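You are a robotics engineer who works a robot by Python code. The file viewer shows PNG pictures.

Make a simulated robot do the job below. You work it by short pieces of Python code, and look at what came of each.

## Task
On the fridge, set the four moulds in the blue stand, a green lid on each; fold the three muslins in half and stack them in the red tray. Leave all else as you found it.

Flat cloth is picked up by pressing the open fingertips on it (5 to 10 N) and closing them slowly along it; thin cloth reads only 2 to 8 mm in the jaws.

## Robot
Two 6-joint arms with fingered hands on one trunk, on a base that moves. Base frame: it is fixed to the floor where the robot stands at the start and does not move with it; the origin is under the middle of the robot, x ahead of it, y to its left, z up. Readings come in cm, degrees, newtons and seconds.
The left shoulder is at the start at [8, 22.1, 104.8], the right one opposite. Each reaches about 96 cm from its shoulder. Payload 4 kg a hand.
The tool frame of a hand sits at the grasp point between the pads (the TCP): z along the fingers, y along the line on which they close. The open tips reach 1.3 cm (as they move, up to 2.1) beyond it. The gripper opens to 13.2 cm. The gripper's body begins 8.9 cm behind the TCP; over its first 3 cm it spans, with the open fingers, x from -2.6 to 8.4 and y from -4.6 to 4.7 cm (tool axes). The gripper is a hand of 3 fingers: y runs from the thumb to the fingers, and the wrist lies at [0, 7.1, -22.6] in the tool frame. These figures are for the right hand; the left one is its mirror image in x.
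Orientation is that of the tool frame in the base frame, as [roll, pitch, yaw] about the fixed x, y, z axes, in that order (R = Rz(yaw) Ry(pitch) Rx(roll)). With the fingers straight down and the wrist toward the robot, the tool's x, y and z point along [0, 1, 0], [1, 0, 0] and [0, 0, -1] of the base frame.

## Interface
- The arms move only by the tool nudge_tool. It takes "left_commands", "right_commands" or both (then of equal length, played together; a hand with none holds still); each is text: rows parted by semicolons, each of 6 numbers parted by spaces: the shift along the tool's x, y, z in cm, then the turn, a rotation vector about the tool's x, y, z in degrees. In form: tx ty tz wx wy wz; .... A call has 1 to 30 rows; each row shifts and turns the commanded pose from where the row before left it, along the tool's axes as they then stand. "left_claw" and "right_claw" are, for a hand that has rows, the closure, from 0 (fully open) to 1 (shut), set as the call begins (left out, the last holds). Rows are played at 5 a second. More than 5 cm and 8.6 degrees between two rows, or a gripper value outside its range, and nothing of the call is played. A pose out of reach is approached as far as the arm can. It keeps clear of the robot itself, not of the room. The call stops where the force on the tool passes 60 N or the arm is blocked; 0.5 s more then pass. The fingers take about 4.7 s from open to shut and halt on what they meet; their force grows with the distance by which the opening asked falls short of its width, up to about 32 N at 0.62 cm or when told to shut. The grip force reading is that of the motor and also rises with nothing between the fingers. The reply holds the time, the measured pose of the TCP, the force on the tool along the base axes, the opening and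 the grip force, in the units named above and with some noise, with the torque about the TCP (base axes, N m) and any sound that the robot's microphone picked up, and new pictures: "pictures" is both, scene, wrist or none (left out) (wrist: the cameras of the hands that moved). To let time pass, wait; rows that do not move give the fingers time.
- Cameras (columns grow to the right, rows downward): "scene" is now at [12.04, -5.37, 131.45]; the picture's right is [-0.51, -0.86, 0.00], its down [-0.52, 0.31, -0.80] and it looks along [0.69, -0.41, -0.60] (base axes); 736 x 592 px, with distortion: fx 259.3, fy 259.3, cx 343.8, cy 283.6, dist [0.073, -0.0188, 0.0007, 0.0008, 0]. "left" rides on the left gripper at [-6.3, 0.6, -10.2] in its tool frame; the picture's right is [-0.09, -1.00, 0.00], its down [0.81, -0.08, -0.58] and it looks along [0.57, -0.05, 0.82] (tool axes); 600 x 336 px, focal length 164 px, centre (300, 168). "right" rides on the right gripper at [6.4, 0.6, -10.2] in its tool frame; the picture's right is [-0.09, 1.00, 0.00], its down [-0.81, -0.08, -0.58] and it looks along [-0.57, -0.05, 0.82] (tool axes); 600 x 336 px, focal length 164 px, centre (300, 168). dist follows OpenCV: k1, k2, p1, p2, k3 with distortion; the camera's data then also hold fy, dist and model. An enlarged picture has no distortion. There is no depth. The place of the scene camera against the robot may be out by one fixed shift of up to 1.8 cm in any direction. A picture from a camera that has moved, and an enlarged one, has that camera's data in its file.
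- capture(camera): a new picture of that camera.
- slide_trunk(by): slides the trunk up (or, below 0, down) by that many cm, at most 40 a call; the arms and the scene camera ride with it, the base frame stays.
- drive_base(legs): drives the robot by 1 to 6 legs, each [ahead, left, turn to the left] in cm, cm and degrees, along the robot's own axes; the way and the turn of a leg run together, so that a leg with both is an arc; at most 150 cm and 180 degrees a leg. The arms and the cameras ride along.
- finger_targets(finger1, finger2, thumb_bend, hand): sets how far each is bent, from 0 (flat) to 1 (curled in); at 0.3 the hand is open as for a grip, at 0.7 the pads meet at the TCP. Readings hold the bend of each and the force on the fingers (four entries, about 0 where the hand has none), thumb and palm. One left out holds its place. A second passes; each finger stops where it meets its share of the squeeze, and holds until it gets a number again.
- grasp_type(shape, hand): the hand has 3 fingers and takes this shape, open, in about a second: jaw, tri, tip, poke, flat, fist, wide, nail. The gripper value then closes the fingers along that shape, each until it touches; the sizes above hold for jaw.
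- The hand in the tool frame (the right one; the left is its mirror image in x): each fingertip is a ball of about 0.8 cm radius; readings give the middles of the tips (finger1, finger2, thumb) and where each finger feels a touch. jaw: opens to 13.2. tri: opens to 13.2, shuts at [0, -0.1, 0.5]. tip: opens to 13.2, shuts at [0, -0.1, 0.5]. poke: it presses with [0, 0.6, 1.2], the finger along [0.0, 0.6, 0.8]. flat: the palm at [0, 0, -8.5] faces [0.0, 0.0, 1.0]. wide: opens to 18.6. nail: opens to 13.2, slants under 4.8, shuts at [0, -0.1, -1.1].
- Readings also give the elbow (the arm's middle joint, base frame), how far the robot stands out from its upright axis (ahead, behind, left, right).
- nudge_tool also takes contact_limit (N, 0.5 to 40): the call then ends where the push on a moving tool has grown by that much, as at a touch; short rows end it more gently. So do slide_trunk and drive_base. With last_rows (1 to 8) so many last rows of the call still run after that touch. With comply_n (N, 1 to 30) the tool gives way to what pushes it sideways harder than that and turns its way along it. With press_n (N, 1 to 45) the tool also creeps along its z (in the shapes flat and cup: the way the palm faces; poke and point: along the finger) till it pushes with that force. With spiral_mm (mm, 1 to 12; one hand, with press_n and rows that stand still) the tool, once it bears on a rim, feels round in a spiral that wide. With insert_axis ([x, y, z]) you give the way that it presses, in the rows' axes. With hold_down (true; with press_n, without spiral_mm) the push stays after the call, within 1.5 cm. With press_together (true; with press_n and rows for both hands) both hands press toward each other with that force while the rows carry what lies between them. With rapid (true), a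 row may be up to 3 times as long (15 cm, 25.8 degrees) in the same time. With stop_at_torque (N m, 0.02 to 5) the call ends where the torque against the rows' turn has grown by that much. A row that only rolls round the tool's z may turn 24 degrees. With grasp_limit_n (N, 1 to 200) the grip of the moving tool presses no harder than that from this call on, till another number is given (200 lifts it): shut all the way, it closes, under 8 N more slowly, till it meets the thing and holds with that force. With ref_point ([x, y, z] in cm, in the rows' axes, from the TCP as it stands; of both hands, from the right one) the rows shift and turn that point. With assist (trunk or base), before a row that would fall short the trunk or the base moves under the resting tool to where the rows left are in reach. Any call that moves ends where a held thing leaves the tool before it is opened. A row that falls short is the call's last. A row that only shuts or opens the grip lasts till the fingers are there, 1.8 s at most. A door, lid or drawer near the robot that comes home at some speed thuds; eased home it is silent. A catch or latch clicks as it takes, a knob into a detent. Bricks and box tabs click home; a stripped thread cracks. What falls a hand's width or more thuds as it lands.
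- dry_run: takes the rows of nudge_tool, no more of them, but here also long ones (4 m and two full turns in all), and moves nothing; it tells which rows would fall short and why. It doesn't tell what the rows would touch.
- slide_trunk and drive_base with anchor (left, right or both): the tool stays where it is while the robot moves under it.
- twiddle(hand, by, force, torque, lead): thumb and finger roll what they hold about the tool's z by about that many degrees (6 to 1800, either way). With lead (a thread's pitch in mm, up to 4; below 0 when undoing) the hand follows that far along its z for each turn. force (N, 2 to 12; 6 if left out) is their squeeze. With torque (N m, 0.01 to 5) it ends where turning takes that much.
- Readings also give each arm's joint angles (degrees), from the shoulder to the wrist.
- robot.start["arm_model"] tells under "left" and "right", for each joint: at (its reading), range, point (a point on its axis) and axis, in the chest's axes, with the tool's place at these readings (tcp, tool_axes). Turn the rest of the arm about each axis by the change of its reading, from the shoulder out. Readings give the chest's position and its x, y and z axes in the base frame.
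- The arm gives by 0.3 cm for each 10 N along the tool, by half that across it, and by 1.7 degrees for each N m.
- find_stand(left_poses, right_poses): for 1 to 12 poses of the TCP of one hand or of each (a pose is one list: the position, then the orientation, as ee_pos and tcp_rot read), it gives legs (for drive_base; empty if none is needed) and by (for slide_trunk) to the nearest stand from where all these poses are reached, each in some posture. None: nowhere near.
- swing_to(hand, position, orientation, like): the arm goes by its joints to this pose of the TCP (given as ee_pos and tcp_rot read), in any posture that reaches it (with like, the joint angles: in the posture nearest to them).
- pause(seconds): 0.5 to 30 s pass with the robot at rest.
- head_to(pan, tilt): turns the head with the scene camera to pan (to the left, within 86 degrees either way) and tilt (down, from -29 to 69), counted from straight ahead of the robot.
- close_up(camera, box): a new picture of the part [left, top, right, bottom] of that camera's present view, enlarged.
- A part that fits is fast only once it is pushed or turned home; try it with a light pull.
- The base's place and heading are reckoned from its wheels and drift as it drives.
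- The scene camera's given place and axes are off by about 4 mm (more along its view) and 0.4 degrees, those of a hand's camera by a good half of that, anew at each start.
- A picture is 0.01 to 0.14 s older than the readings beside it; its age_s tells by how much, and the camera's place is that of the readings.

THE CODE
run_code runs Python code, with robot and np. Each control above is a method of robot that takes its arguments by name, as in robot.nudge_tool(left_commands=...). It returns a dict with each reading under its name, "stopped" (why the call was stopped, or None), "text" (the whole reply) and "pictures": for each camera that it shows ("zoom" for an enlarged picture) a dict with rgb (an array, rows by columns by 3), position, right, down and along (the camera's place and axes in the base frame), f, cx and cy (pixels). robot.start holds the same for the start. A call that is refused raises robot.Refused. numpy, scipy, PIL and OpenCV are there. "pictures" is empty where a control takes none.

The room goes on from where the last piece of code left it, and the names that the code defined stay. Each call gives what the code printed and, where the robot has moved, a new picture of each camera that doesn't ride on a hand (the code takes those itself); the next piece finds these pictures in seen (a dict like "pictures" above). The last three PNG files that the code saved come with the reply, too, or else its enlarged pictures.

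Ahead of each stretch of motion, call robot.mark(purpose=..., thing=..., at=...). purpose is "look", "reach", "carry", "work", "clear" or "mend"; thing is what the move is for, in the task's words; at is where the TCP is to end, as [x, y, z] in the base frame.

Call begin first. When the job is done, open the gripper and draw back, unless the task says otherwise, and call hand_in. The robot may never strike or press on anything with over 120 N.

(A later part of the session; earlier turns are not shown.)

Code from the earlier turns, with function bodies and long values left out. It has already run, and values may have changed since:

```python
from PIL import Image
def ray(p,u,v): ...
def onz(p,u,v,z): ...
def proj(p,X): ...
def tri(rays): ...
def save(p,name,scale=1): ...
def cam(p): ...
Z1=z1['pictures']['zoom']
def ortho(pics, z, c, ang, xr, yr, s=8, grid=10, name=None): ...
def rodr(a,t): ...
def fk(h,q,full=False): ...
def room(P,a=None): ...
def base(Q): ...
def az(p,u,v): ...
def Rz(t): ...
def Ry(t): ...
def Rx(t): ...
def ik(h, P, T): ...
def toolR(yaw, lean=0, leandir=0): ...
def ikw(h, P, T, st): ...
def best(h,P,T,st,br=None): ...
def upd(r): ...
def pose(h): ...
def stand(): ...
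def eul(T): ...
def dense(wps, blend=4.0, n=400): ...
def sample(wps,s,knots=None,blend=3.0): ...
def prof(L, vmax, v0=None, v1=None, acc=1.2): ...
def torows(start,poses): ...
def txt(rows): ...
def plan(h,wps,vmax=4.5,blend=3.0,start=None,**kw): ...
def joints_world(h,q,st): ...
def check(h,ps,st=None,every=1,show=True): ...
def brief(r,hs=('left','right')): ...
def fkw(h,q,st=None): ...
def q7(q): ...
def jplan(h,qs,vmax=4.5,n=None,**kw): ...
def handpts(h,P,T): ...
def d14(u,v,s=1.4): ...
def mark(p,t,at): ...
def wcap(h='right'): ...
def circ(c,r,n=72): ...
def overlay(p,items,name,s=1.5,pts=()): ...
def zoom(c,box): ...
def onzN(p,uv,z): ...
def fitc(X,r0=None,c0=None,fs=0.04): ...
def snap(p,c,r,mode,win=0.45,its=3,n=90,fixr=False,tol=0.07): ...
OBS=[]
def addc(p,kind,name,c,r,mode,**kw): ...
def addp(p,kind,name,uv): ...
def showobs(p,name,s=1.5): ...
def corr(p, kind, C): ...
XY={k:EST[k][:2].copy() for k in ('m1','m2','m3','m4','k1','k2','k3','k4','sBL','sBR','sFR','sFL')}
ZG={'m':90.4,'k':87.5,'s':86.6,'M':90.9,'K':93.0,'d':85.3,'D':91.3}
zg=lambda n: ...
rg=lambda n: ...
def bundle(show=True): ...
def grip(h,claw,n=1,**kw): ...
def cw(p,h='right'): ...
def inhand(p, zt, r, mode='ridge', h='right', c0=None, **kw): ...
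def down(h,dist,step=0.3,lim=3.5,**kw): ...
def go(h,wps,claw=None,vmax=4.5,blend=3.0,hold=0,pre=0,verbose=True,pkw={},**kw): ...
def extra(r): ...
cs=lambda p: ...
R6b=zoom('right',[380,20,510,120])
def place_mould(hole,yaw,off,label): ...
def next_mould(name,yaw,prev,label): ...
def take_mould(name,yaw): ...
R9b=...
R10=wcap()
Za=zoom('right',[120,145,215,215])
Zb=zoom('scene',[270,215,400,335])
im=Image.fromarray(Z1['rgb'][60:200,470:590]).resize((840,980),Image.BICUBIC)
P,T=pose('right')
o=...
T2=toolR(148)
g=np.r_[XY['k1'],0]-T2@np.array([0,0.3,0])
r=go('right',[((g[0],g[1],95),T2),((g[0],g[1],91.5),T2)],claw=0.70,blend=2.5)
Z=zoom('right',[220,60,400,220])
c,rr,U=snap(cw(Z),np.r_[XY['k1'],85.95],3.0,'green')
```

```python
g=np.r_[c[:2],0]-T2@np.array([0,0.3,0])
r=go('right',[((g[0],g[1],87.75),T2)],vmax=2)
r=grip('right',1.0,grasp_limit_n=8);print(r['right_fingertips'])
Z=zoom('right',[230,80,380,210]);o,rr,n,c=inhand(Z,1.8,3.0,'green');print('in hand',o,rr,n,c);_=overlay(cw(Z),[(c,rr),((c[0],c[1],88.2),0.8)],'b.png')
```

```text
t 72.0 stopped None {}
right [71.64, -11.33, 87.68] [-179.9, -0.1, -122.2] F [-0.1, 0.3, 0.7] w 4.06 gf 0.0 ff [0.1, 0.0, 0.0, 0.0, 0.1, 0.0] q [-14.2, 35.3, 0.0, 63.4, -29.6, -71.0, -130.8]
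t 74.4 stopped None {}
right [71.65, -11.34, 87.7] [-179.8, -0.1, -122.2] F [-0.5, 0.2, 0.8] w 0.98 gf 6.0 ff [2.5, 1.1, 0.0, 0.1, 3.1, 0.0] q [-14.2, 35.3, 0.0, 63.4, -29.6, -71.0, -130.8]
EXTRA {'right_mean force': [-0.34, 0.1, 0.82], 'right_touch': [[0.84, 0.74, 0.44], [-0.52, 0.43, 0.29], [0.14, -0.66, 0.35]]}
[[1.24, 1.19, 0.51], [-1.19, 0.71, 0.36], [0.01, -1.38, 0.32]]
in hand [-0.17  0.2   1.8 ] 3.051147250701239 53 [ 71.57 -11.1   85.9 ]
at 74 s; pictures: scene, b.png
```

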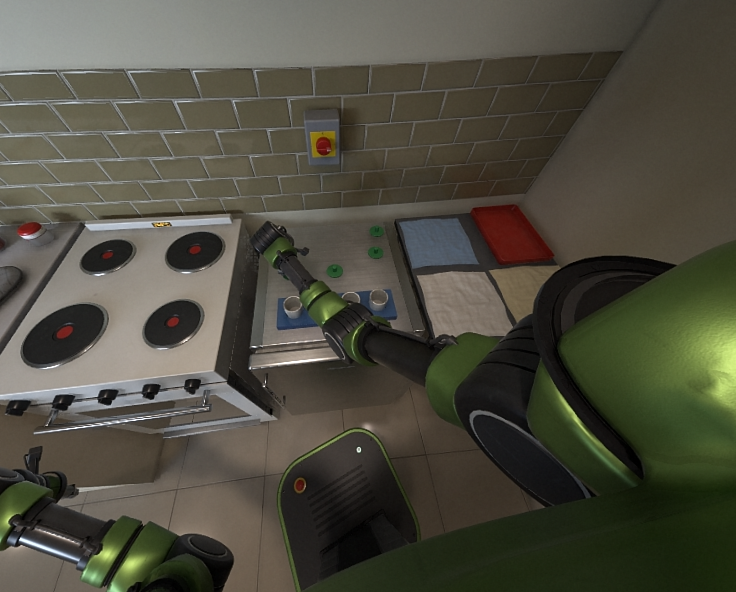

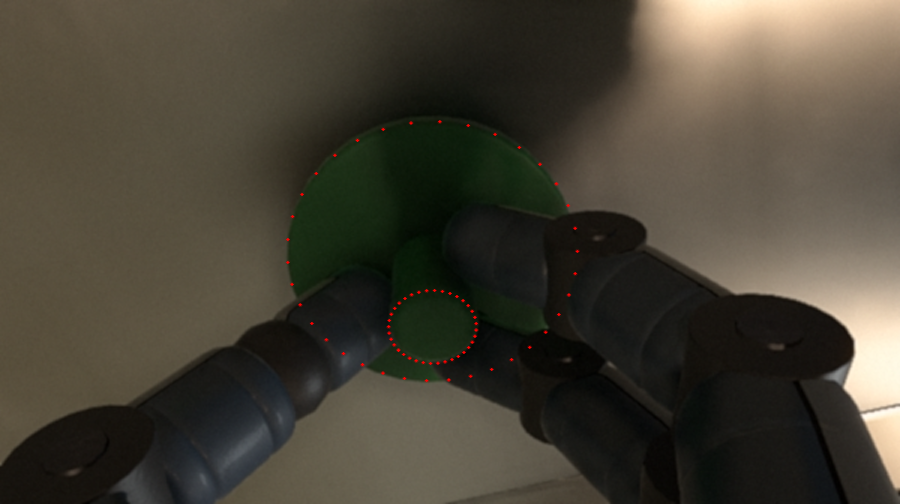

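```python
offL=np.array([-0.17,0.2,0]);T=toolR(150);M=np.array([55.45,-7.24,0]);g=M-T@offL;P,Tp=pose('right')
mark('carry','first lid onto its mould',(g[0],g[1],93.7))
r=go('right',[((P[0],P[1],93),Tp),((P[0]-6,P[1]+1.5,96.5),Tp),((g[0],g[1],96.5),T),((g[0],g[1],95.6),T)],vmax=4,blend=2.0)
print(r['right_fingertips'])
Z=zoom('right',[230,70,380,210]);o,rr,n,c=inhand(Z,1.8,3.0,'green');print('in hand',o,rr,n,c);_=overlay(cw(Z),[(c,rr),((c[0],c[1],c[2]+2.25),0.8),((M[0],M[1],91.6),2.87)],'b.png',2);save(Z,'a.png',2)
```

```text
t 76.7 stopped None {}
right [55.53, -7.58, 95.78] [179.5, 0.2, -119.9] F [0.1, 0.6, 0.1] w 0.78 gf 5.6 ff [3.8, 1.5, 0.0, 0.0, 3.9, 0.0] q [-23.3, 16.8, 0.0, 107.1, -30.8, -96.3, -137.8]
EXTRA {'right_touch': [[0.76, 0.62, 0.54], [-0.52, 0.42, 0.51], [0.18, -0.7, 0.38]]}
[[1.19, 1.13, 0.43], [-1.18, 0.54, 0.49], [-0.01, -1.38, 0.38]]
in hand [-0.06  0.19  1.8 ] 3.005803108681358 57 [55.39 -7.42 93.98]
at 77 s; pictures: scene, b.png, a.png
```

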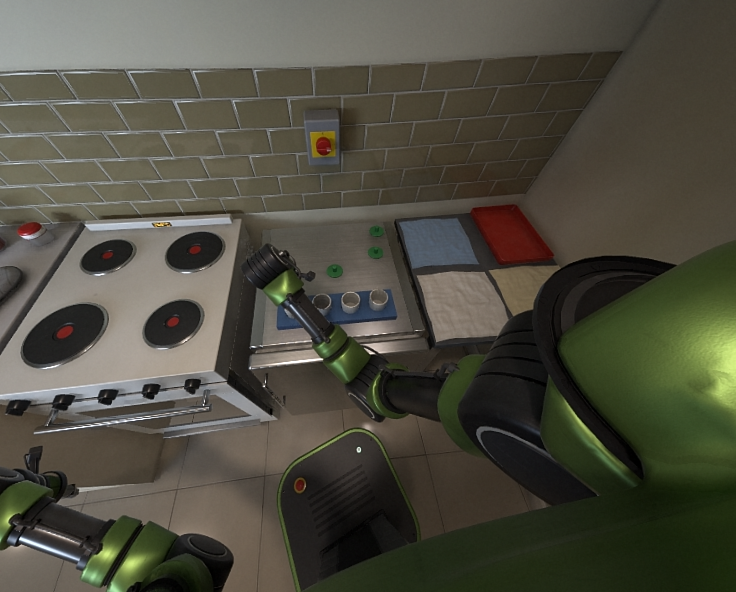

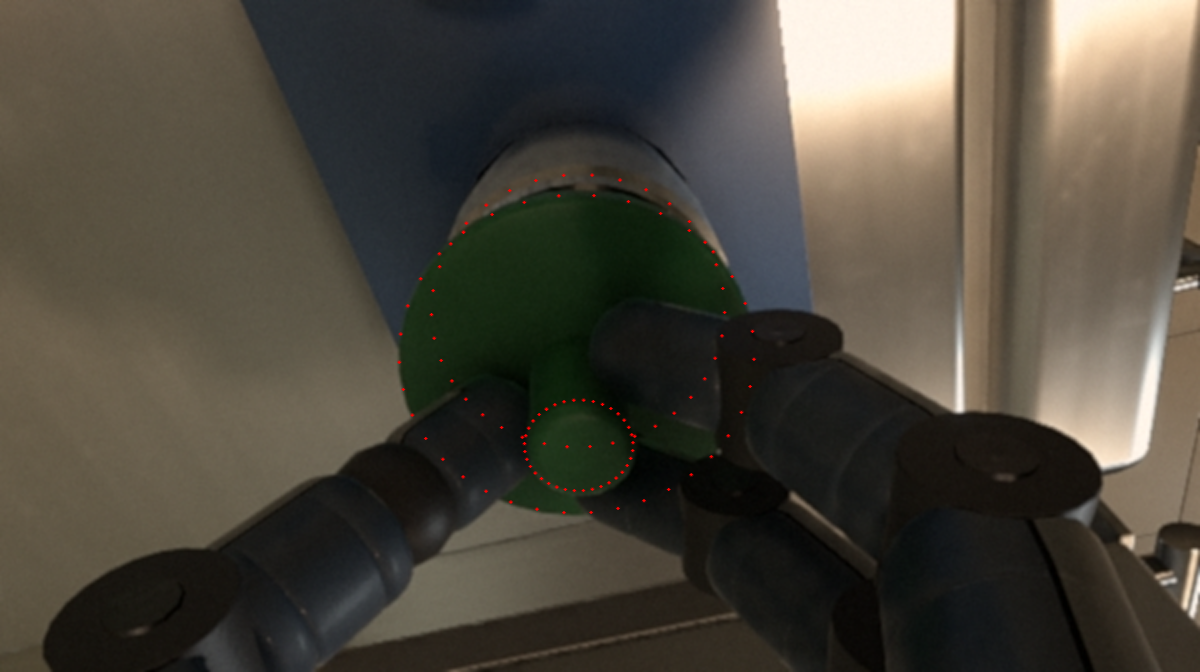

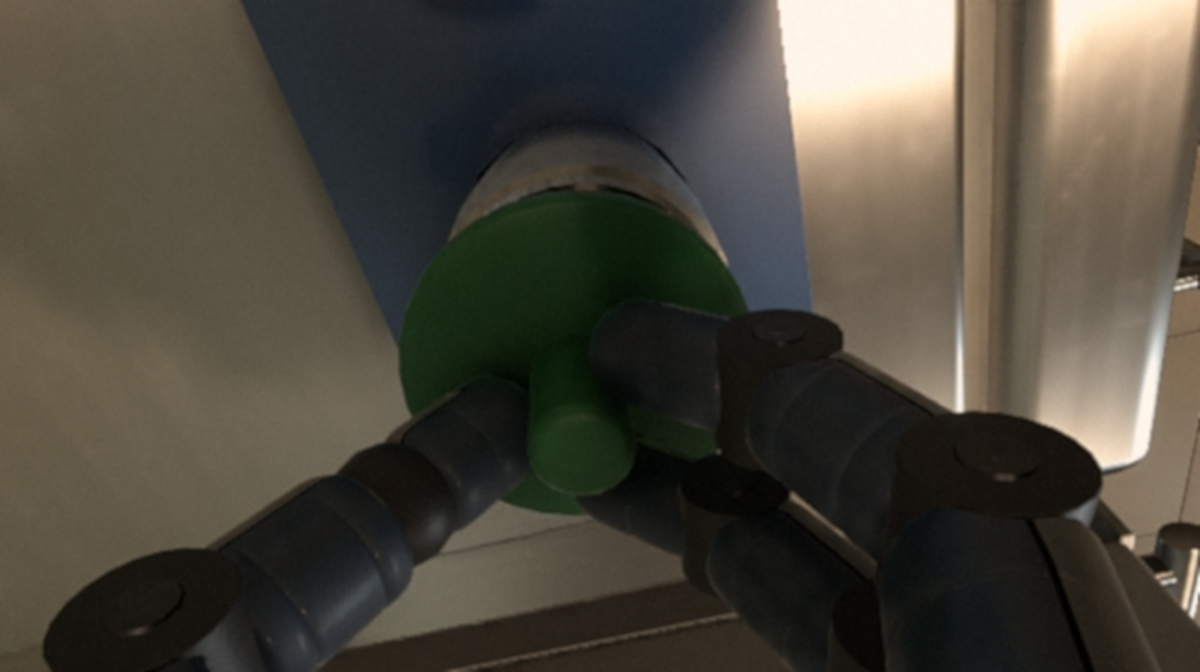

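```python
def down_to(h,tgt,T,step=0.25,lim=4,first=None,**kw):
    P,Tp=pose(h);tgt=np.array(tgt,float);n=int(np.ceil((P[2]-tgt[2])/step))
    ps=[(np.r_[P[:2]+(tgt[:2]-P[:2])*min(1,(i+1)/2),P[2]+(tgt[2]-P[2])*(i+1)/n],T) for i in range(n)]
    r=upd(robot.nudge_tool(**{h+'_commands':txt(torows((P,Tp),ps))},contact_limit=lim,**kw));brief(r,(h,));extra(r);return r
P,Tp=pose('right')
r=down_to('right',(P[0]+0.02,P[1]+0.1,93.0),toolR(150));print(r['right_fingertips'])
Z=zoom('right',[230,70,380,210]);o,rr,n,c=inhand(Z,1.8,3.0,'green');print('in hand',o,rr,n,c);_=overlay(cw(Z),[(c,rr),((c[0],c[1],c[2]+2.25),0.8)],'b.png',1.5)
Zs=zoom('scene',[262,275,342,335]);save(Zs,'a.png')
```

```text
t 79.5 stopped stopped in row 12 (right hand): the force on the tool changed by as much as was asked; the commanded pose now lies on the row's line, as far along as the tool got {}
right [55.62, -7.47, 93.75] [180.0, -0.4, -119.9] F [-0.9, 0.3, 1.2] w 0.74 gf 7.0 ff [5.2, 2.0, 0.0, 0.0, 5.4, 0.0] q [-23.7, 15.7, 0.0, 104.9, -31.4, -93.6, -136.2]
EXTRA {'right_touch': [[0.78, 0.75, 0.52], [-0.63, 0.25, 0.55], [0.05, -0.74, 0.43]]}
[[1.19, 1.13, 0.43], [-1.18, 0.54, 0.49], [0.0, -1.33, 0.39]]
in hand [-0.09  0.25  1.8 ] 3.020905339115446 55 [55.44 -7.28 91.95]
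at 79 s; pictures: scene, b.png, a.png
```

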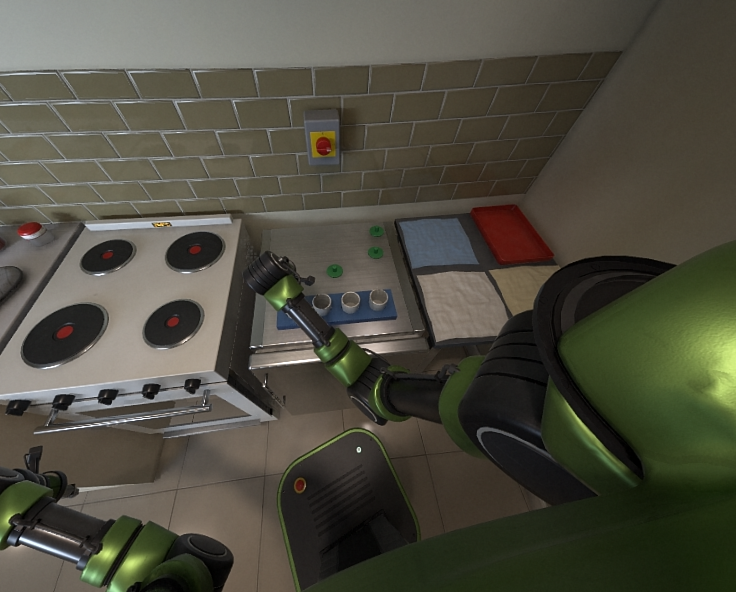

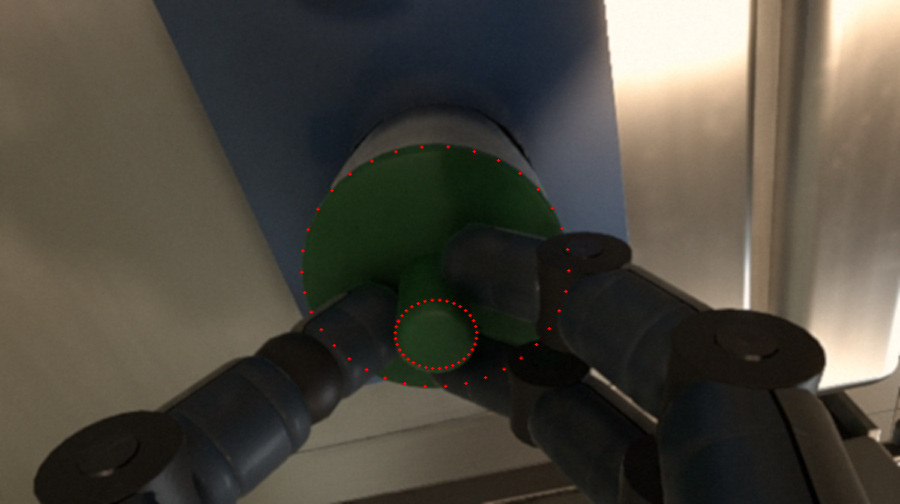

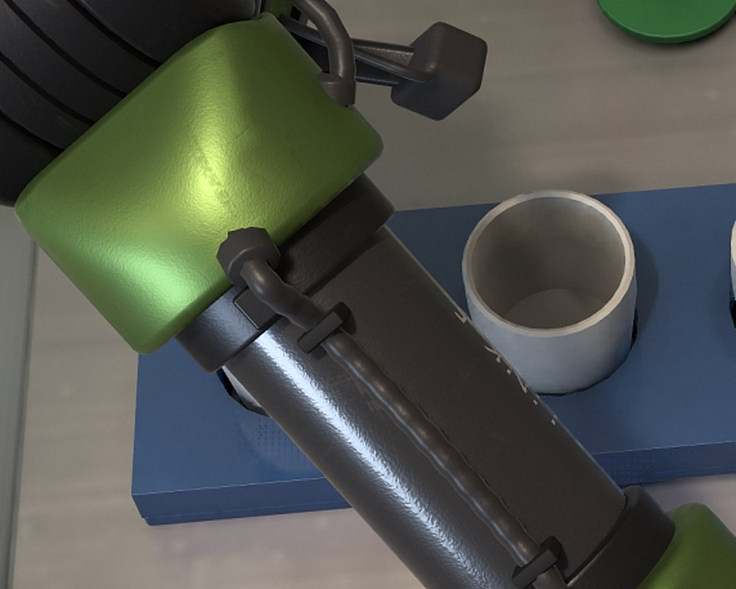

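```python
def lidfit(name=None):
    P,T=pose('right');Z=zoom('right',[230,70,380,210]);q=cw(Z)
    c,rr,U=snap(q,P+T@np.array([-0.1,0.22,1.6]),3.0,'green');d=c-q['position'];c2=q['position']+d*3.0/rr
    print('lid disc at',c2,'in tool',T.T@(c2-P),len(U))
    if name: overlay(q,[(c2,3.0)],name,1.5)
    return c2
c0=lidfit()
mark('work','first lid pressed home',(55.6,-7.5,93.2))
r=upd(robot.nudge_tool(right_commands=txt(np.zeros((6,6))),press_n=20));print(r['text'])
c1=lidfit('b.png')
```

```text
lid disc at [55.41 -7.32 92.05] in tool [-0.04  0.26  1.7 ] 53
t: 80.9
left_ee_pos: [35.52, 57.76, 87.54]
left_tcp_rot: [134.6, 4.4, 174.7]
left_ft_force: [1.1, 0.8, 0.4]
left_mean force: [0.89, 0.75, 0.43]
left_wrist_torque: [-0.18, 0.15, 0.05]
left_grip_width: 13.18
left_grip_force: 0.1
left_shape: jaw
left_bend: [0.3, 0.3, 0.3]
left_finger forces: [0.0, 0.0, 0.0, 0.0, 0.0, 0.0]
left_fingertips: [[-1.23, 7.4, 0.47], [1.23, 7.42, 0.49], [0.03, -7.53, 0.48]]
left_joint angles: [44.8, -3.1, 0.0, 114.1, -0.1, -104.0, 40.0]
left_elbow: [9.2, 23.3, 99.7]
right_ee_pos: [55.61, -7.44, 93.54]
right_tcp_rot: [-179.6, -0.2, -119.9]
right_ft_force: [-1.7, -0.6, 18.7]
right_mean force: [-1.11, -0.53, 14.63]
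right_wrist_torque: [-0.11, -0.01, 0.0]
right_grip_width: 0.99
right_grip_force: 7.7
right_shape: jaw
right_bend: [0.69, 0.72, 0.66]
right_finger forces: [11.8, 5.0, 0.0, 0.0, 13.8, 0.1]
right_fingertips: [[1.14, 1.14, 0.41], [-1.22, 0.52, 0.38], [0.04, -1.29, 0.38]]
right_touch: [[0.87, 0.76, 0.83], [-0.83, 0.34, 0.6], [0.01, -0.9, 0.7]]
right_joint angles: [-23.8, 15.5, 0.0, 104.5, -31.6, -92.8, -135.8]
right_elbow: [20.5, -16.6, 102.3]
right joints allow a turn about the tool's z of: [40.0, -40.0]
trunk travel left (down, up): [-62.6, 21.4]
robot x, y, heading: [0.09, -0.06, 0.0]
stands out: [61.0, 29.0, 65.0, 31.0]
chest position: [0.03, 0.12, 137.37]
chest axes: [[1.0, -0.0001, -0.0002], [0.0001, 1.0, -0.0009], [0.0002, 0.0009, 1.0]]
head pan, tilt: [-25.0, 55.0]
lid disc at [55.4  -7.31 92.04] in tool [-0.02  0.25  1.5 ] 51
at 81 s; pictures: scene, b.png
```

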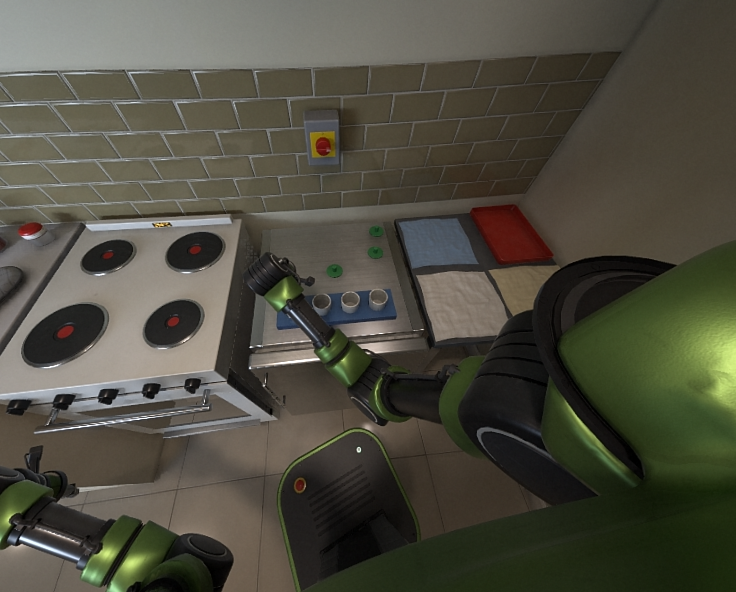

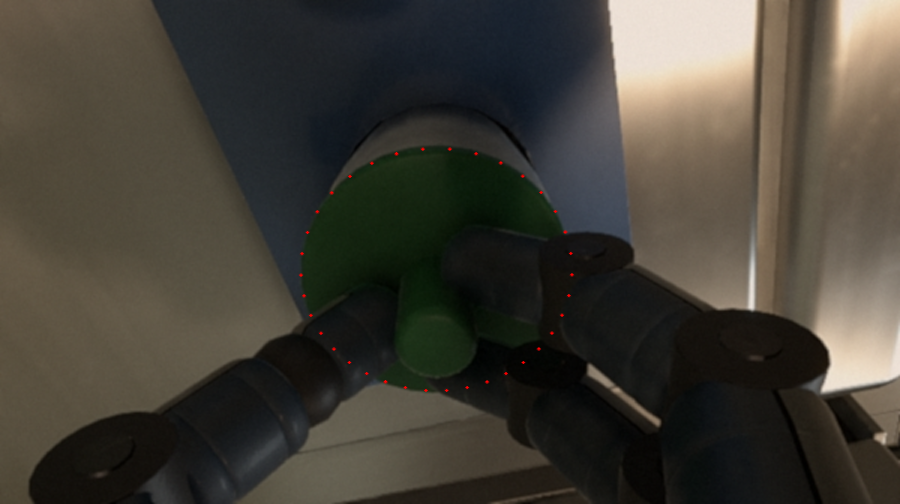

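```python
r=upd(robot.nudge_tool(right_commands=txt(np.zeros((8,6))),press_n=45));brief(r,('right',));extra(r);print(r['right_fingertips'],r['right_wrist_torque'])
c1=lidfit('b.png')
```

```text
t 82.7 stopped None {}
right [55.61, -7.43, 93.42] [-178.8, 0.3, -120.0] F [-2.6, -1.7, 44.3] w 1.31 gf 8.0 ff [20.4, 9.5, 0.1, 0.0, 27.3, 0.0] q [-23.8, 15.2, 0.0, 104.3, -31.9, -91.8, -135.2]
EXTRA {'right_mean force': [-2.44, -1.11, 38.39], 'right_touch': [[1.11, 0.88, 0.86], [-0.79, 0.18, 0.97], [0.11, -1.17, 0.96]]}
[[1.22, 1.1, 0.32], [-1.21, 0.41, 0.31], [0.02, -1.25, 0.25]] [-0.22, 0.02, -0.04]
lid disc at [55.4  -7.3  92.01] in tool [0.   0.27 1.41] 50
at 83 s; pictures: scene, b.png
```

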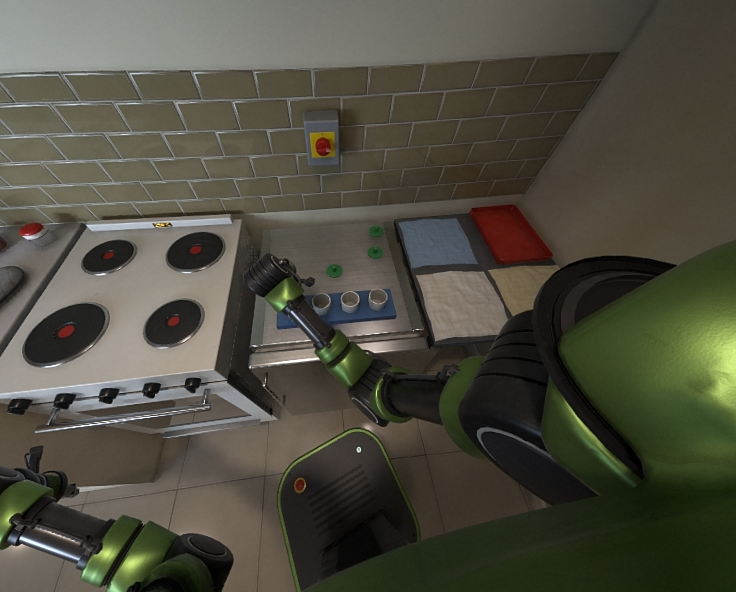

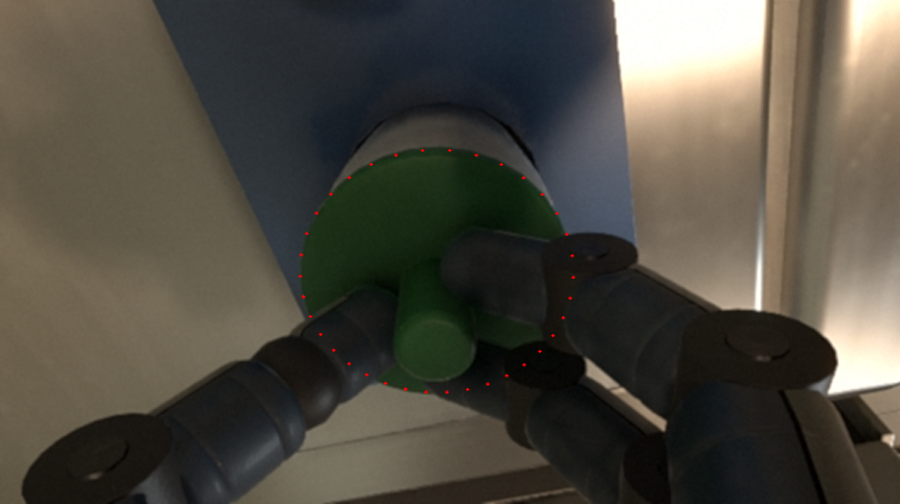

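```python
mark('clear','first lid',(55.6,-7.5,97))
r=upd(robot.nudge_tool(right_commands='0 0 -0.4 0 0 0; 0 0 -0.4 0 0 0'));brief(r,('right',));extra(r)
c1=lidfit('b.png')
```

```text
t 83.4 stopped None {}
right [55.65, -7.45, 93.45] [-179.0, -0.1, -120.0] F [-1.6, -0.4, 28.5] w 1.23 gf 7.9 ff [16.7, 7.0, 0.0, 0.0, 19.1, 0.0] q [-23.8, 15.3, 0.0, 104.3, -32.0, -92.3, -135.4]
EXTRA {'right_touch': [[0.92, 0.77, 0.68], [-0.91, 0.32, 0.81], [0.01, -1.03, 0.83]]}
lid disc at [55.41 -7.3  92.03] in tool [-0.01  0.31  1.42] 51
at 83 s; pictures: scene, b.png
```

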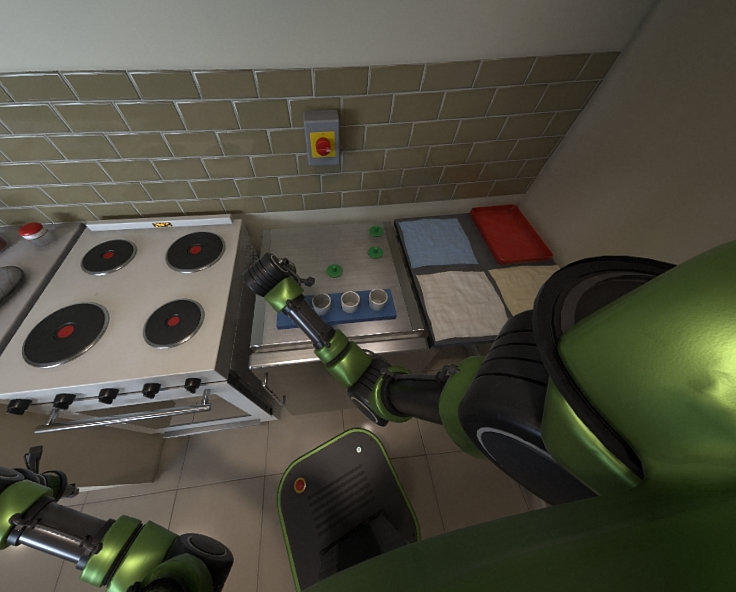

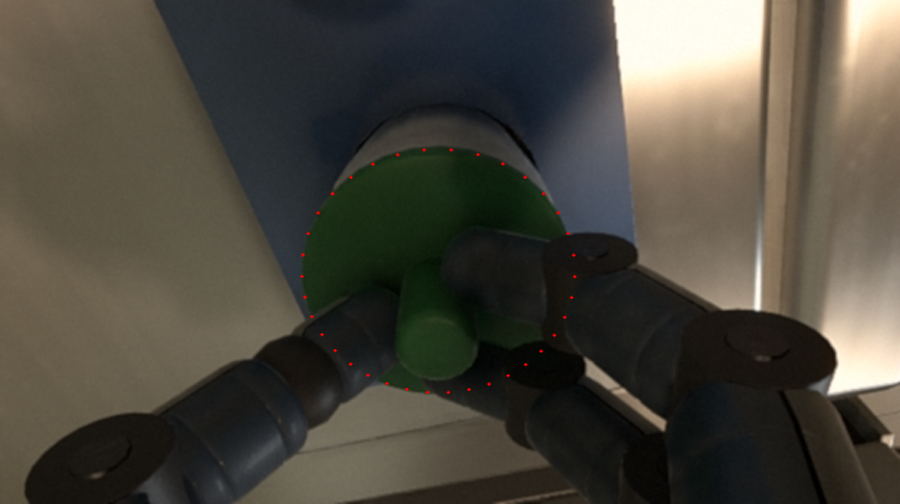

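```python
r=upd(robot.nudge_tool(right_commands='0 0 -0.7 0 0 0; 0 0 -0.65 0 0 0'));brief(r,('right',));c1=lidfit()
def next_lid(name,yaw,prev,label):
    P,T=pose('right');mark('clear',prev,(P[0],P[1],97));grip('right',0.70)
    P,T=pose('right');T2=toolR(yaw);g=np.r_[XY[name],0]-T2@np.array([-0.1,0.25,0]);mark('reach',label,(g[0],g[1],87.7))
    d=(g[:2]-P[:2]);d/=np.linalg.norm(d)
    r=go('right',[((P[0],P[1],98),T),((*(P[:2]+d*7),98),T),((g[0],g[1],94.5),T2),((g[0],g[1],91.5),T2)],blend=2.2)
    Z=zoom('right',[220,60,400,220]);c,rr,U=snap(cw(Z),np.r_[XY[name],85.95],3.0,'green');print(name,c,rr,len(U),XY[name]);overlay(cw(Z),[(c,rr),((c[0],c[1],88.2),0.8)],'b.png');XY[name]=c[:2]
def take_lid(name,yaw):
    T2=toolR(yaw);g=np.r_[XY[name],0]-T2@np.array([-0.2,0.2,0])
    go('right',[((g[0],g[1],87.72),T2)],vmax=2);r=grip('right',1.0,grasp_limit_n=8);print(r['right_fingertips'])
    Z=zoom('right',[230,80,380,210]);o,rr,n,c=inhand(Z,1.8,3.0,'green');print('in hand',o,rr,n,c);overlay(cw(Z),[(c,rr),((c[0],c[1],88.2),0.8)],'b.png');return o
if abs(r['right_ft_force'][2])<8 and c1[2]<92.3:
    next_lid('k2',140,'first lid','second lid')
    R11=wcap();save(R11,'r.png',1.6)
    Zs=zoom('scene',[262,275,402,335]);save(Zs,'a.png',1.3)
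```

```text
t 84.4 stopped None {}
right [55.59, -7.49, 93.6] [-179.7, -0.4, -120.0] F [0.2, 0.5, 2.5] w 0.96 gf 8.4 ff [7.0, 3.6, 0.0, 0.0, 6.5, 0.0] q [-23.8, 15.4, 0.0, 104.9, -31.7, -93.3, -136.0]
lid disc at [55.35 -7.34 92.04] in tool [-0.02  0.29  1.56] 50
t 86.1 stopped None {}
right [55.53, -7.41, 93.6] [-179.9, -0.3, -120.0] F [0.0, 0.7, 4.5] w 4.42 gf 0.5 ff [0.0, 4.6, 0.0, 0.0, 0.1, 0.0] q [-23.8, 15.5, 0.0, 104.8, -31.5, -93.4, -135.9]
EXTRA {'right_mean force': [-0.18, 0.44, 3.37], 'right_touch': [None, [-0.92, 2.71, 1.48], None]}
t 86.9 stopped stopped in row 1 (right hand): the held thing left the tool; the commanded pose is now the measured one {}
right [55.54, -7.49, 94.32] [-179.8, -0.4, -120.0] F [0.0, 0.5, 0.3] w 3.95 gf 0.2 ff [0.0, 0.0, 0.1, 0.1, 0.0, 0.0] q [-23.8, 15.8, 0.0, 105.7, -31.7, -94.3, -136.5]
code23:10: RuntimeWarning: Mean of empty slice.
  s=least_squares(lambda x:np.linalg.norm(X[:,:2]-x[:2],axis=1)-x[2],[*c0,np.linalg.norm(X[:,:2]-c0,axis=1).mean()],loss='cauchy',f_scale=fs);return s.x[:2],s.x[2],s.fun
numpy/_core/_methods.py:144: RuntimeWarning: invalid value encountered in scalar divide
  ret = ret.dtype.type(ret / rcount)
Traceback (most recent call last):
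  File "code42", line 14, in <module>
    next_lid('k2',140,'first lid','second lid')
    ~~~~~~~~^^^^^^^^^^^^^^^^^^^^^^^^^^^^^^^^^^^
  File "code42", line 8, in next_lid
    Z=zoom('right',[220,60,400,220]);c,rr,U=snap(cw(Z),np.r_[XY[name],85.95],3.0,'green');print(name,c,rr,len(U),XY[name]);overlay(cw(Z),[(c,rr),((c[0],c[1],88.2),0.8)],'b.png');XY[name]=c[:2]
                                            ~~~~^^^^^^^^^^^^^^^^^^^^^^^^^^^^^^^^^^^^^^^^^
  File "code23", line 25, in snap
    cc,rr,res=fitc(Xe[ok],r if fixr else None,c);c[:2]=cc;r=rr;win=max(0.2,win*0.6)
              ~~~~^^^^^^^^^^^^^^^^^^^^^^^^^^^^^^
  File "code23", line 10, in fitc
    s=least_squares(lambda x:np.linalg.norm(X[:,:2]-x[:2],axis=1)-x[2],[*c0,np.linalg.norm(X[:,:2]-c0,axis=1).mean()],loss='cauchy',f_scale=fs);return s.x[:2],s.x[2],s.fun
ValueError: Initial guess is outside of provided bounds
at 87 s; pictures: scene, 119_zoom.png, 122_zoom.png
```

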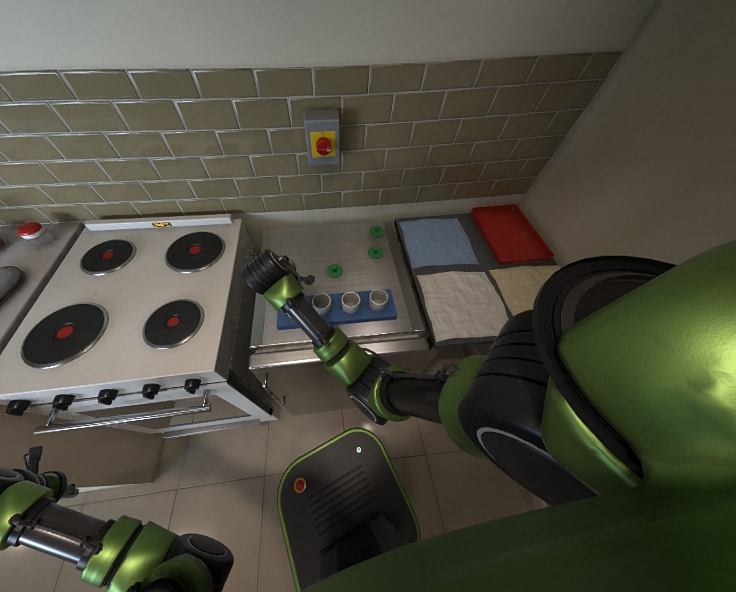

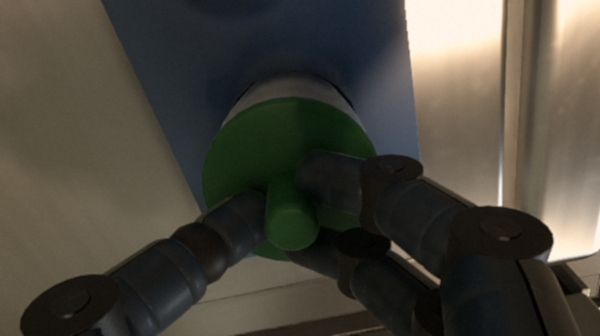

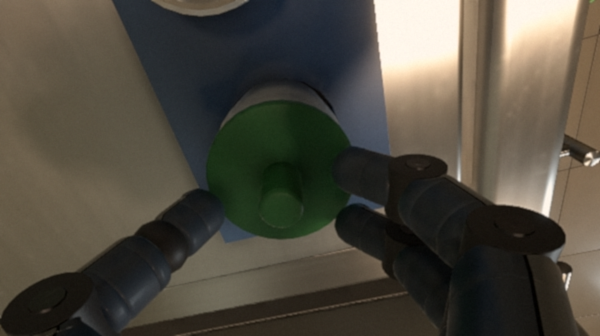

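```python
P,T=pose('right');Z=zoom('right',[220,60,400,220]);q=cw(Z);c,rr,U=snap(q,np.array([55.4,-7.3,91.95]),3.0,'green');print(c,rr,len(U));overlay(q,[(c,rr),((c[0],c[1],94.2),0.8)],'c.png')
def to_lid(name,yaw,label):
    P,T=pose('right');T2=toolR(yaw);g=np.r_[XY[name],0]-T2@np.array([-0.2,0.2,0]);mark('reach',label,(g[0],g[1],87.9))
    d=(g[:2]-P[:2]);d/=np.linalg.norm(d)
    r=go('right',[((P[0],P[1],98),T),((*(P[:2]+d*7),98),T),((g[0],g[1],94.5),T2),((g[0],g[1],91.5),T2)],blend=2.2)
    assert not r['stopped']
    Z=zoom('right',[220,60,400,220]);c,rr,U=snap(cw(Z),np.r_[XY[name],85.95],3.0,'green');print(name,c,rr,len(U),XY[name]);overlay(cw(Z),[(c,rr),((c[0],c[1],88.2),0.8)],'b.png');XY[name]=c[:2]
to_lid('k2',140,'second lid')
R11=wcap();save(R11,'r.png',1.6)
```

```text
[55.35 -7.32 91.95] 3.018966519569761 73
t 89.5 stopped None {}
right [65.68, -26.41, 91.52] [180.0, 0.1, -129.9] F [-0.3, 0.5, 0.7] w 4.0 gf 0.0 ff [0.0, 0.1, 0.0, 0.0, 0.0, 0.1] q [-0.2, 24.3, 0.0, 88.0, -24.8, -80.4, -142.7]
k2 [ 65.71 -26.1   85.95] 2.9841628610327064 88 [ 65.63 -26.08]
at 90 s; pictures: scene, c.png, b.png, r.png
```

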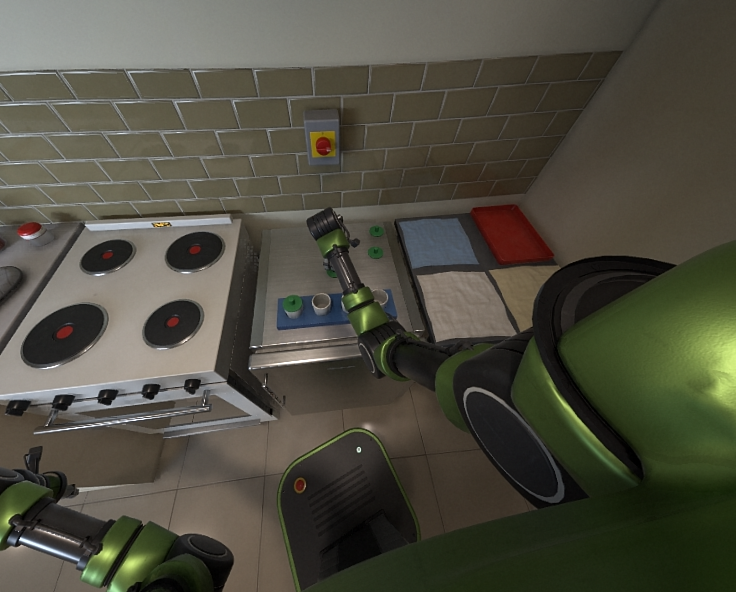

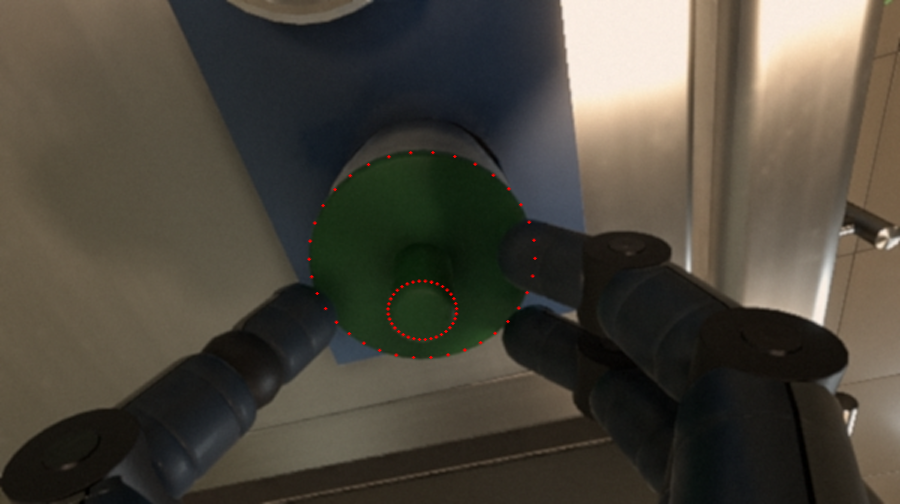

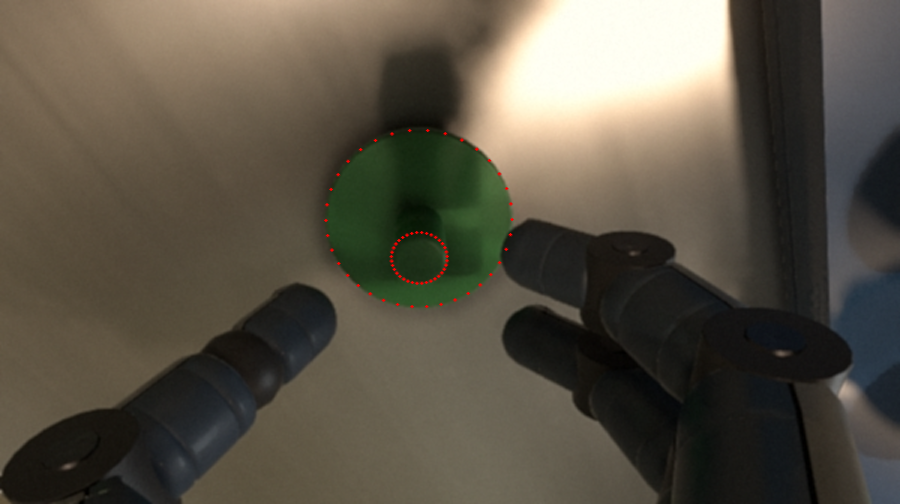

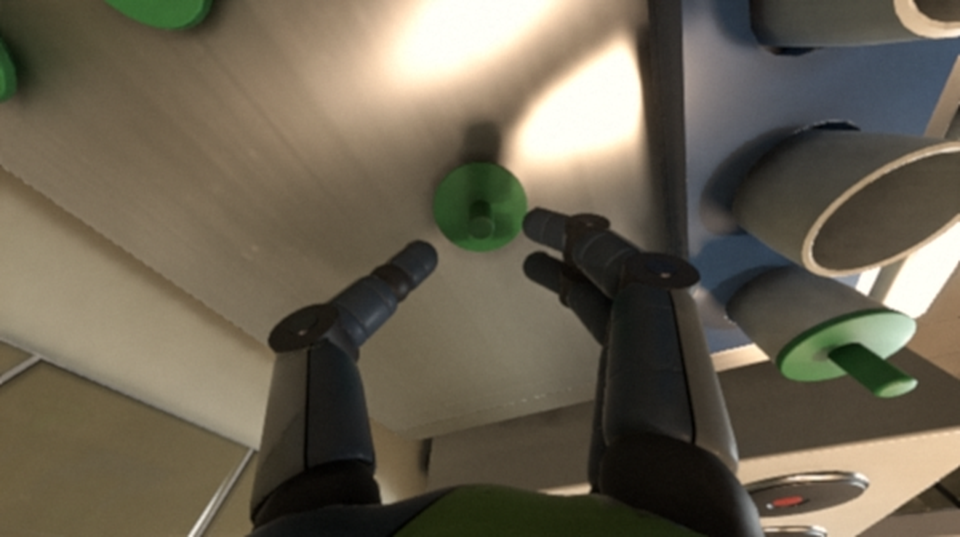

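```python
Z=zoom('right',[440,60,600,200]);addc(Z,'right','M2',np.r_[52.4,-15.7,91.65],2.74,'ridge')
Zs=zoom('scene',[272,280,342,335]);c,rr,U=snap(cs(Zs),np.r_[52.4,-15.7,91.6],2.74,'ridge');print(c,rr,len(U));OBS.append((Zs,'scene','M2',U));save(Zs,'c.png')
bundle()
def take_lid(name,yaw):
    T2=toolR(yaw);g=np.r_[XY[name],0]-T2@np.array([-0.25,0.2,0])
    go('right',[((g[0],g[1],87.85),T2)],vmax=2);r=grip('right',1.0,grasp_limit_n=8);print(r['right_fingertips'])
    Z=zoom('right',[230,80,380,210]);o,rr,n,c=inhand(Z,1.9,3.0,'green');print('in hand',o,rr,n,c);overlay(cw(Z),[(c,rr),((c[0],c[1],88.2),0.8)],'b.png');return o
o=take_lid('k2',140)
Z=zoom('right',[470,190,600,310]);save(Z,'a.png',1.5)
```

```text
M2 right [ 52.48 -15.57  91.65] 2.72 62
[ 52.6  -15.67  91.6 ] 2.749323709159058 90
cal {'scene': array([-0.06, -0.02,  0.46,  0.04,  0.35,  0.29]), 'right': array([ 0.13, -0.01,  0.07,  0.03,  0.14, -0.03]), 'left': array([0., 0., 0., 0., 0., 0.]), 'shift': array([ 0.53, -0.25,  0.36])}
{'M': np.float64(91.74), 'k': np.float64(88.23), 'm': np.float64(90.98), 's': np.float64(87.49)} {'h': np.float64(2.87), 'm': np.float64(2.74)}
{'M1': [55.28, -7.22], 'M2': [52.41, -15.62], 'M3': [49.15, -24.13], 'M4': [46.24, -32.57], 'h1': [55.32, -7.21], 'h2': [52.31, -15.7], 'h3': [49.29, -24.18], 'h4': [46.28, -32.68], 'k1': [71.48, -11.15], 'k2': [65.65, -26.07], 'k3': [77.02, -50.11], 'k4': [67.24, -44.09], 'm1': [81.19, -16.34], 'm2': [78.35, -24.38], 'm3': [78.75, -33.29], 'm4': [54.9, -40.84], 'sBL': [61.94, -3.84], 'sBR': [49.34, -39.61], 'sFL': [52.22, -0.37], 'sFR': [39.54, -36.11]}
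worst [(1.4, 'scene', 'sBR'), (1.4, 'right', 'k3'), (1.3, 'right', 'sBR'), (1.1, 'scene', 'k3'), (0.9, 'right', 'k1'), (0.8, 'scene', 'k2')] dp 0.07947314043052654
t 90.6 stopped None {}
right [65.61, -26.38, 87.87] [180.0, 0.1, -129.9] F [-0.4, 0.6, 1.0] w 4.0 gf 0.1 ff [0.0, 0.0, 0.0, 0.0, 0.0, 0.1] q [-0.2, 22.9, 0.0, 83.9, -25.3, -75.4, -140.3]
t 92.6 stopped None {}
right [65.6, -26.39, 87.88] [180.0, 0.1, -129.9] F [-0.4, 0.5, 0.7] w 0.38 gf 5.6 ff [2.5, 4.2, 0.0, 0.0, 6.8, 0.1] q [-0.2, 22.9, 0.0, 83.9, -25.3, -75.4, -140.4]
EXTRA {'right_mean force': [-0.4, 0.41, 0.97], 'right_touch': [[0.63, 0.69, 0.47], [-0.64, 0.74, 0.59], [-0.1, -0.5, 0.34]]}
[[1.13, 1.06, 0.67], [-1.22, 1.04, 0.63], [0.02, -1.22, 0.43]]
in hand [-0.3   0.39  1.9 ] 3.00260487085241 53 [ 65.5  -25.91  85.98]
at 93 s; pictures: scene, c.png, b.png, a.png
```

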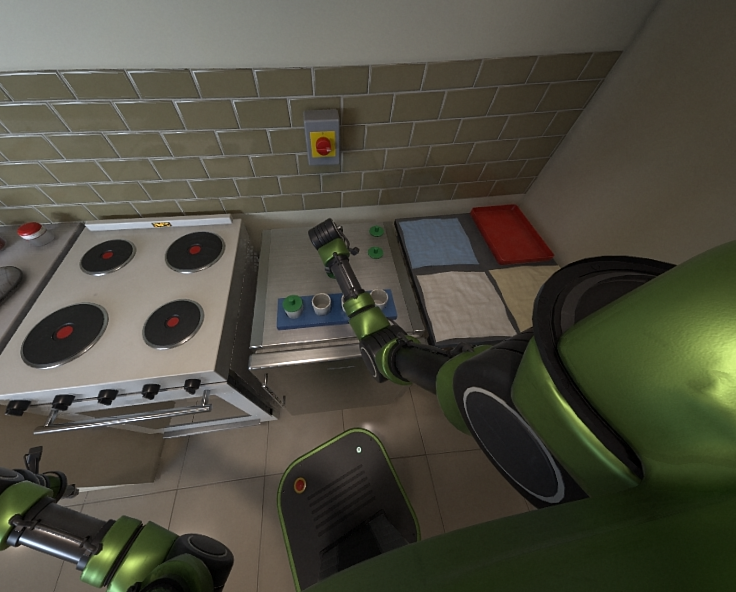

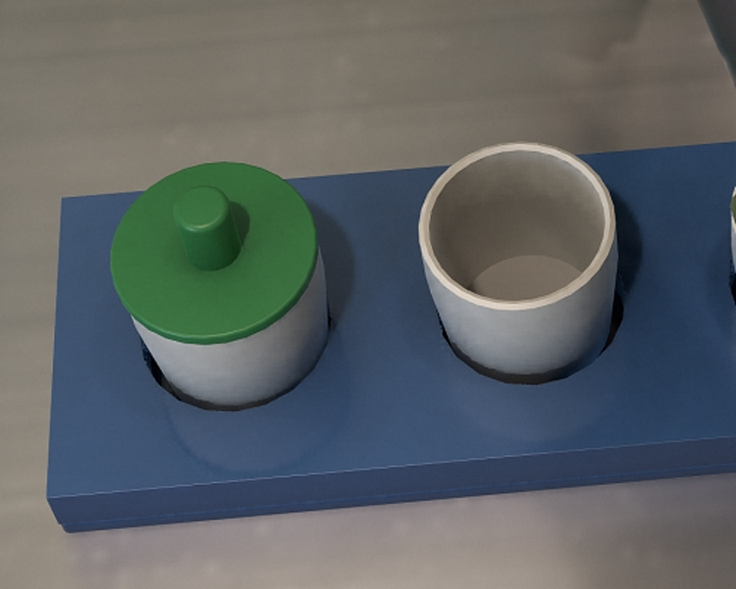

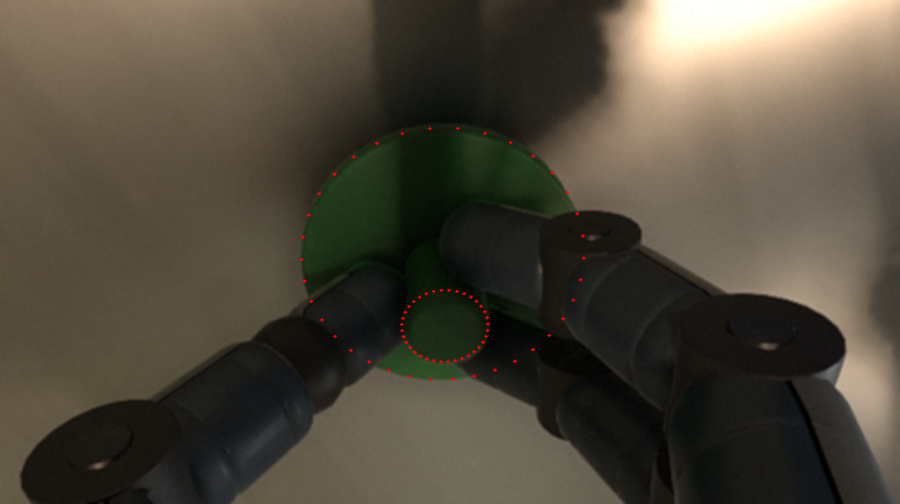

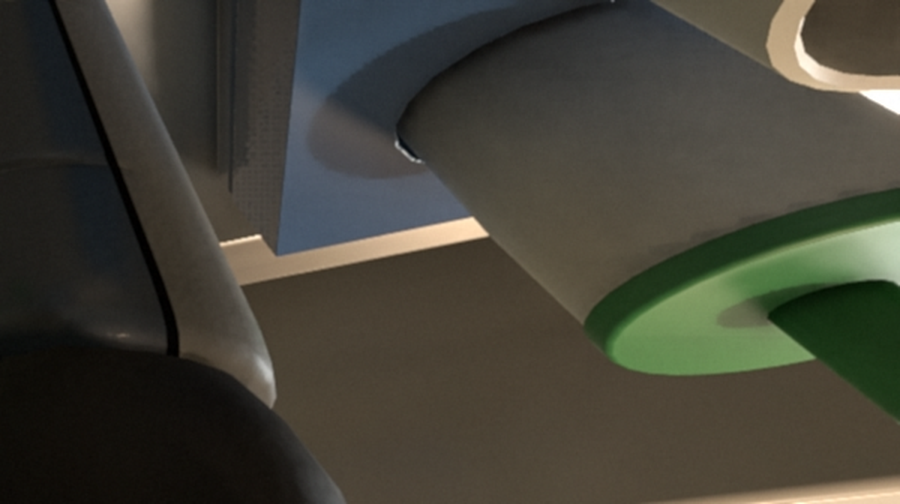

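```python
def carry_lid(M,yaw,off,label):
    T=toolR(yaw);M=np.r_[M,0];g=M-T@np.array([off[0],off[1],0]);P,Tp=pose('right');d=g[:2]-P[:2];d/=np.linalg.norm(d)
    mark('carry',label+' onto its mould',(g[0],g[1],93.9))
    r=go('right',[((P[0],P[1],93),Tp),((*(P[:2]+5*d),96.8),Tp),((g[0],g[1],96.8),T),((g[0],g[1],95.5),T)],vmax=4,blend=2.0)
    assert not r['stopped']
    Z=zoom('right',[230,70,380,210]);o,rr,n,c=inhand(Z,1.9,3.0,'green');print('in hand',o,rr,n,c,'err',c[:2]-M[:2]);overlay(cw(Z),[(c,rr),((c[0],c[1],c[2]+2.25),0.8),((M[0],M[1],91.7),2.9)],'a.png',1.5)
    return o
def set_lid(M,yaw,off):
    T=toolR(yaw);g=np.r_[M,0]-T@np.array([off[0],off[1],0])
    r=down_to('right',(g[0],g[1],92.9),T,step=0.3,lim=7);c=lidfit('b.png');return r,c
M=np.array([52.44,-15.66]);o=carry_lid(M,146,(-0.27,0.38),'second lid')
r,c=set_lid(M,146,o)
```

```text
t 94.9 stopped None {}
right [52.63, -16.06, 95.47] [179.8, -0.2, -124.2] F [-0.3, 0.3, 0.6] w 0.37 gf 5.3 ff [3.0, 4.5, 0.1, 0.1, 6.6, 0.1] q [-14.4, 9.7, 0.0, 116.4, -29.0, -96.4, -142.4]
EXTRA {'right_touch': [[0.61, 0.68, 0.47], [-0.72, 0.67, 0.57], [-0.02, -0.52, 0.4]]}
in hand [-0.24  0.38  1.9 ] 2.9905811889893323 56 [ 52.44 -15.64  93.57] err [-0.    0.02]
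t 97.1 stopped stopped in row 9 (right hand): the force on the tool changed by as much as was asked; the commanded pose now lies on the row's line, as far along as the tool got {}
right [52.67, -16.07, 93.86] [-179.8, -0.1, -124.2] F [0.4, 0.2, 1.9] w 0.43 gf 7.7 ff [4.0, 6.3, 0.0, 0.1, 8.8, 0.0] q [-14.5, 8.4, 0.0, 115.1, -29.2, -93.7, -141.0]
EXTRA {'right_touch': [[0.68, 0.67, 0.53], [-0.7, 0.75, 0.58], [0.01, -0.49, 0.34]]}
lid disc at [ 52.45 -15.62  92.13] in tool [-0.25  0.44  1.73] 50
at 97 s; pictures: scene, a.png, b.png
```

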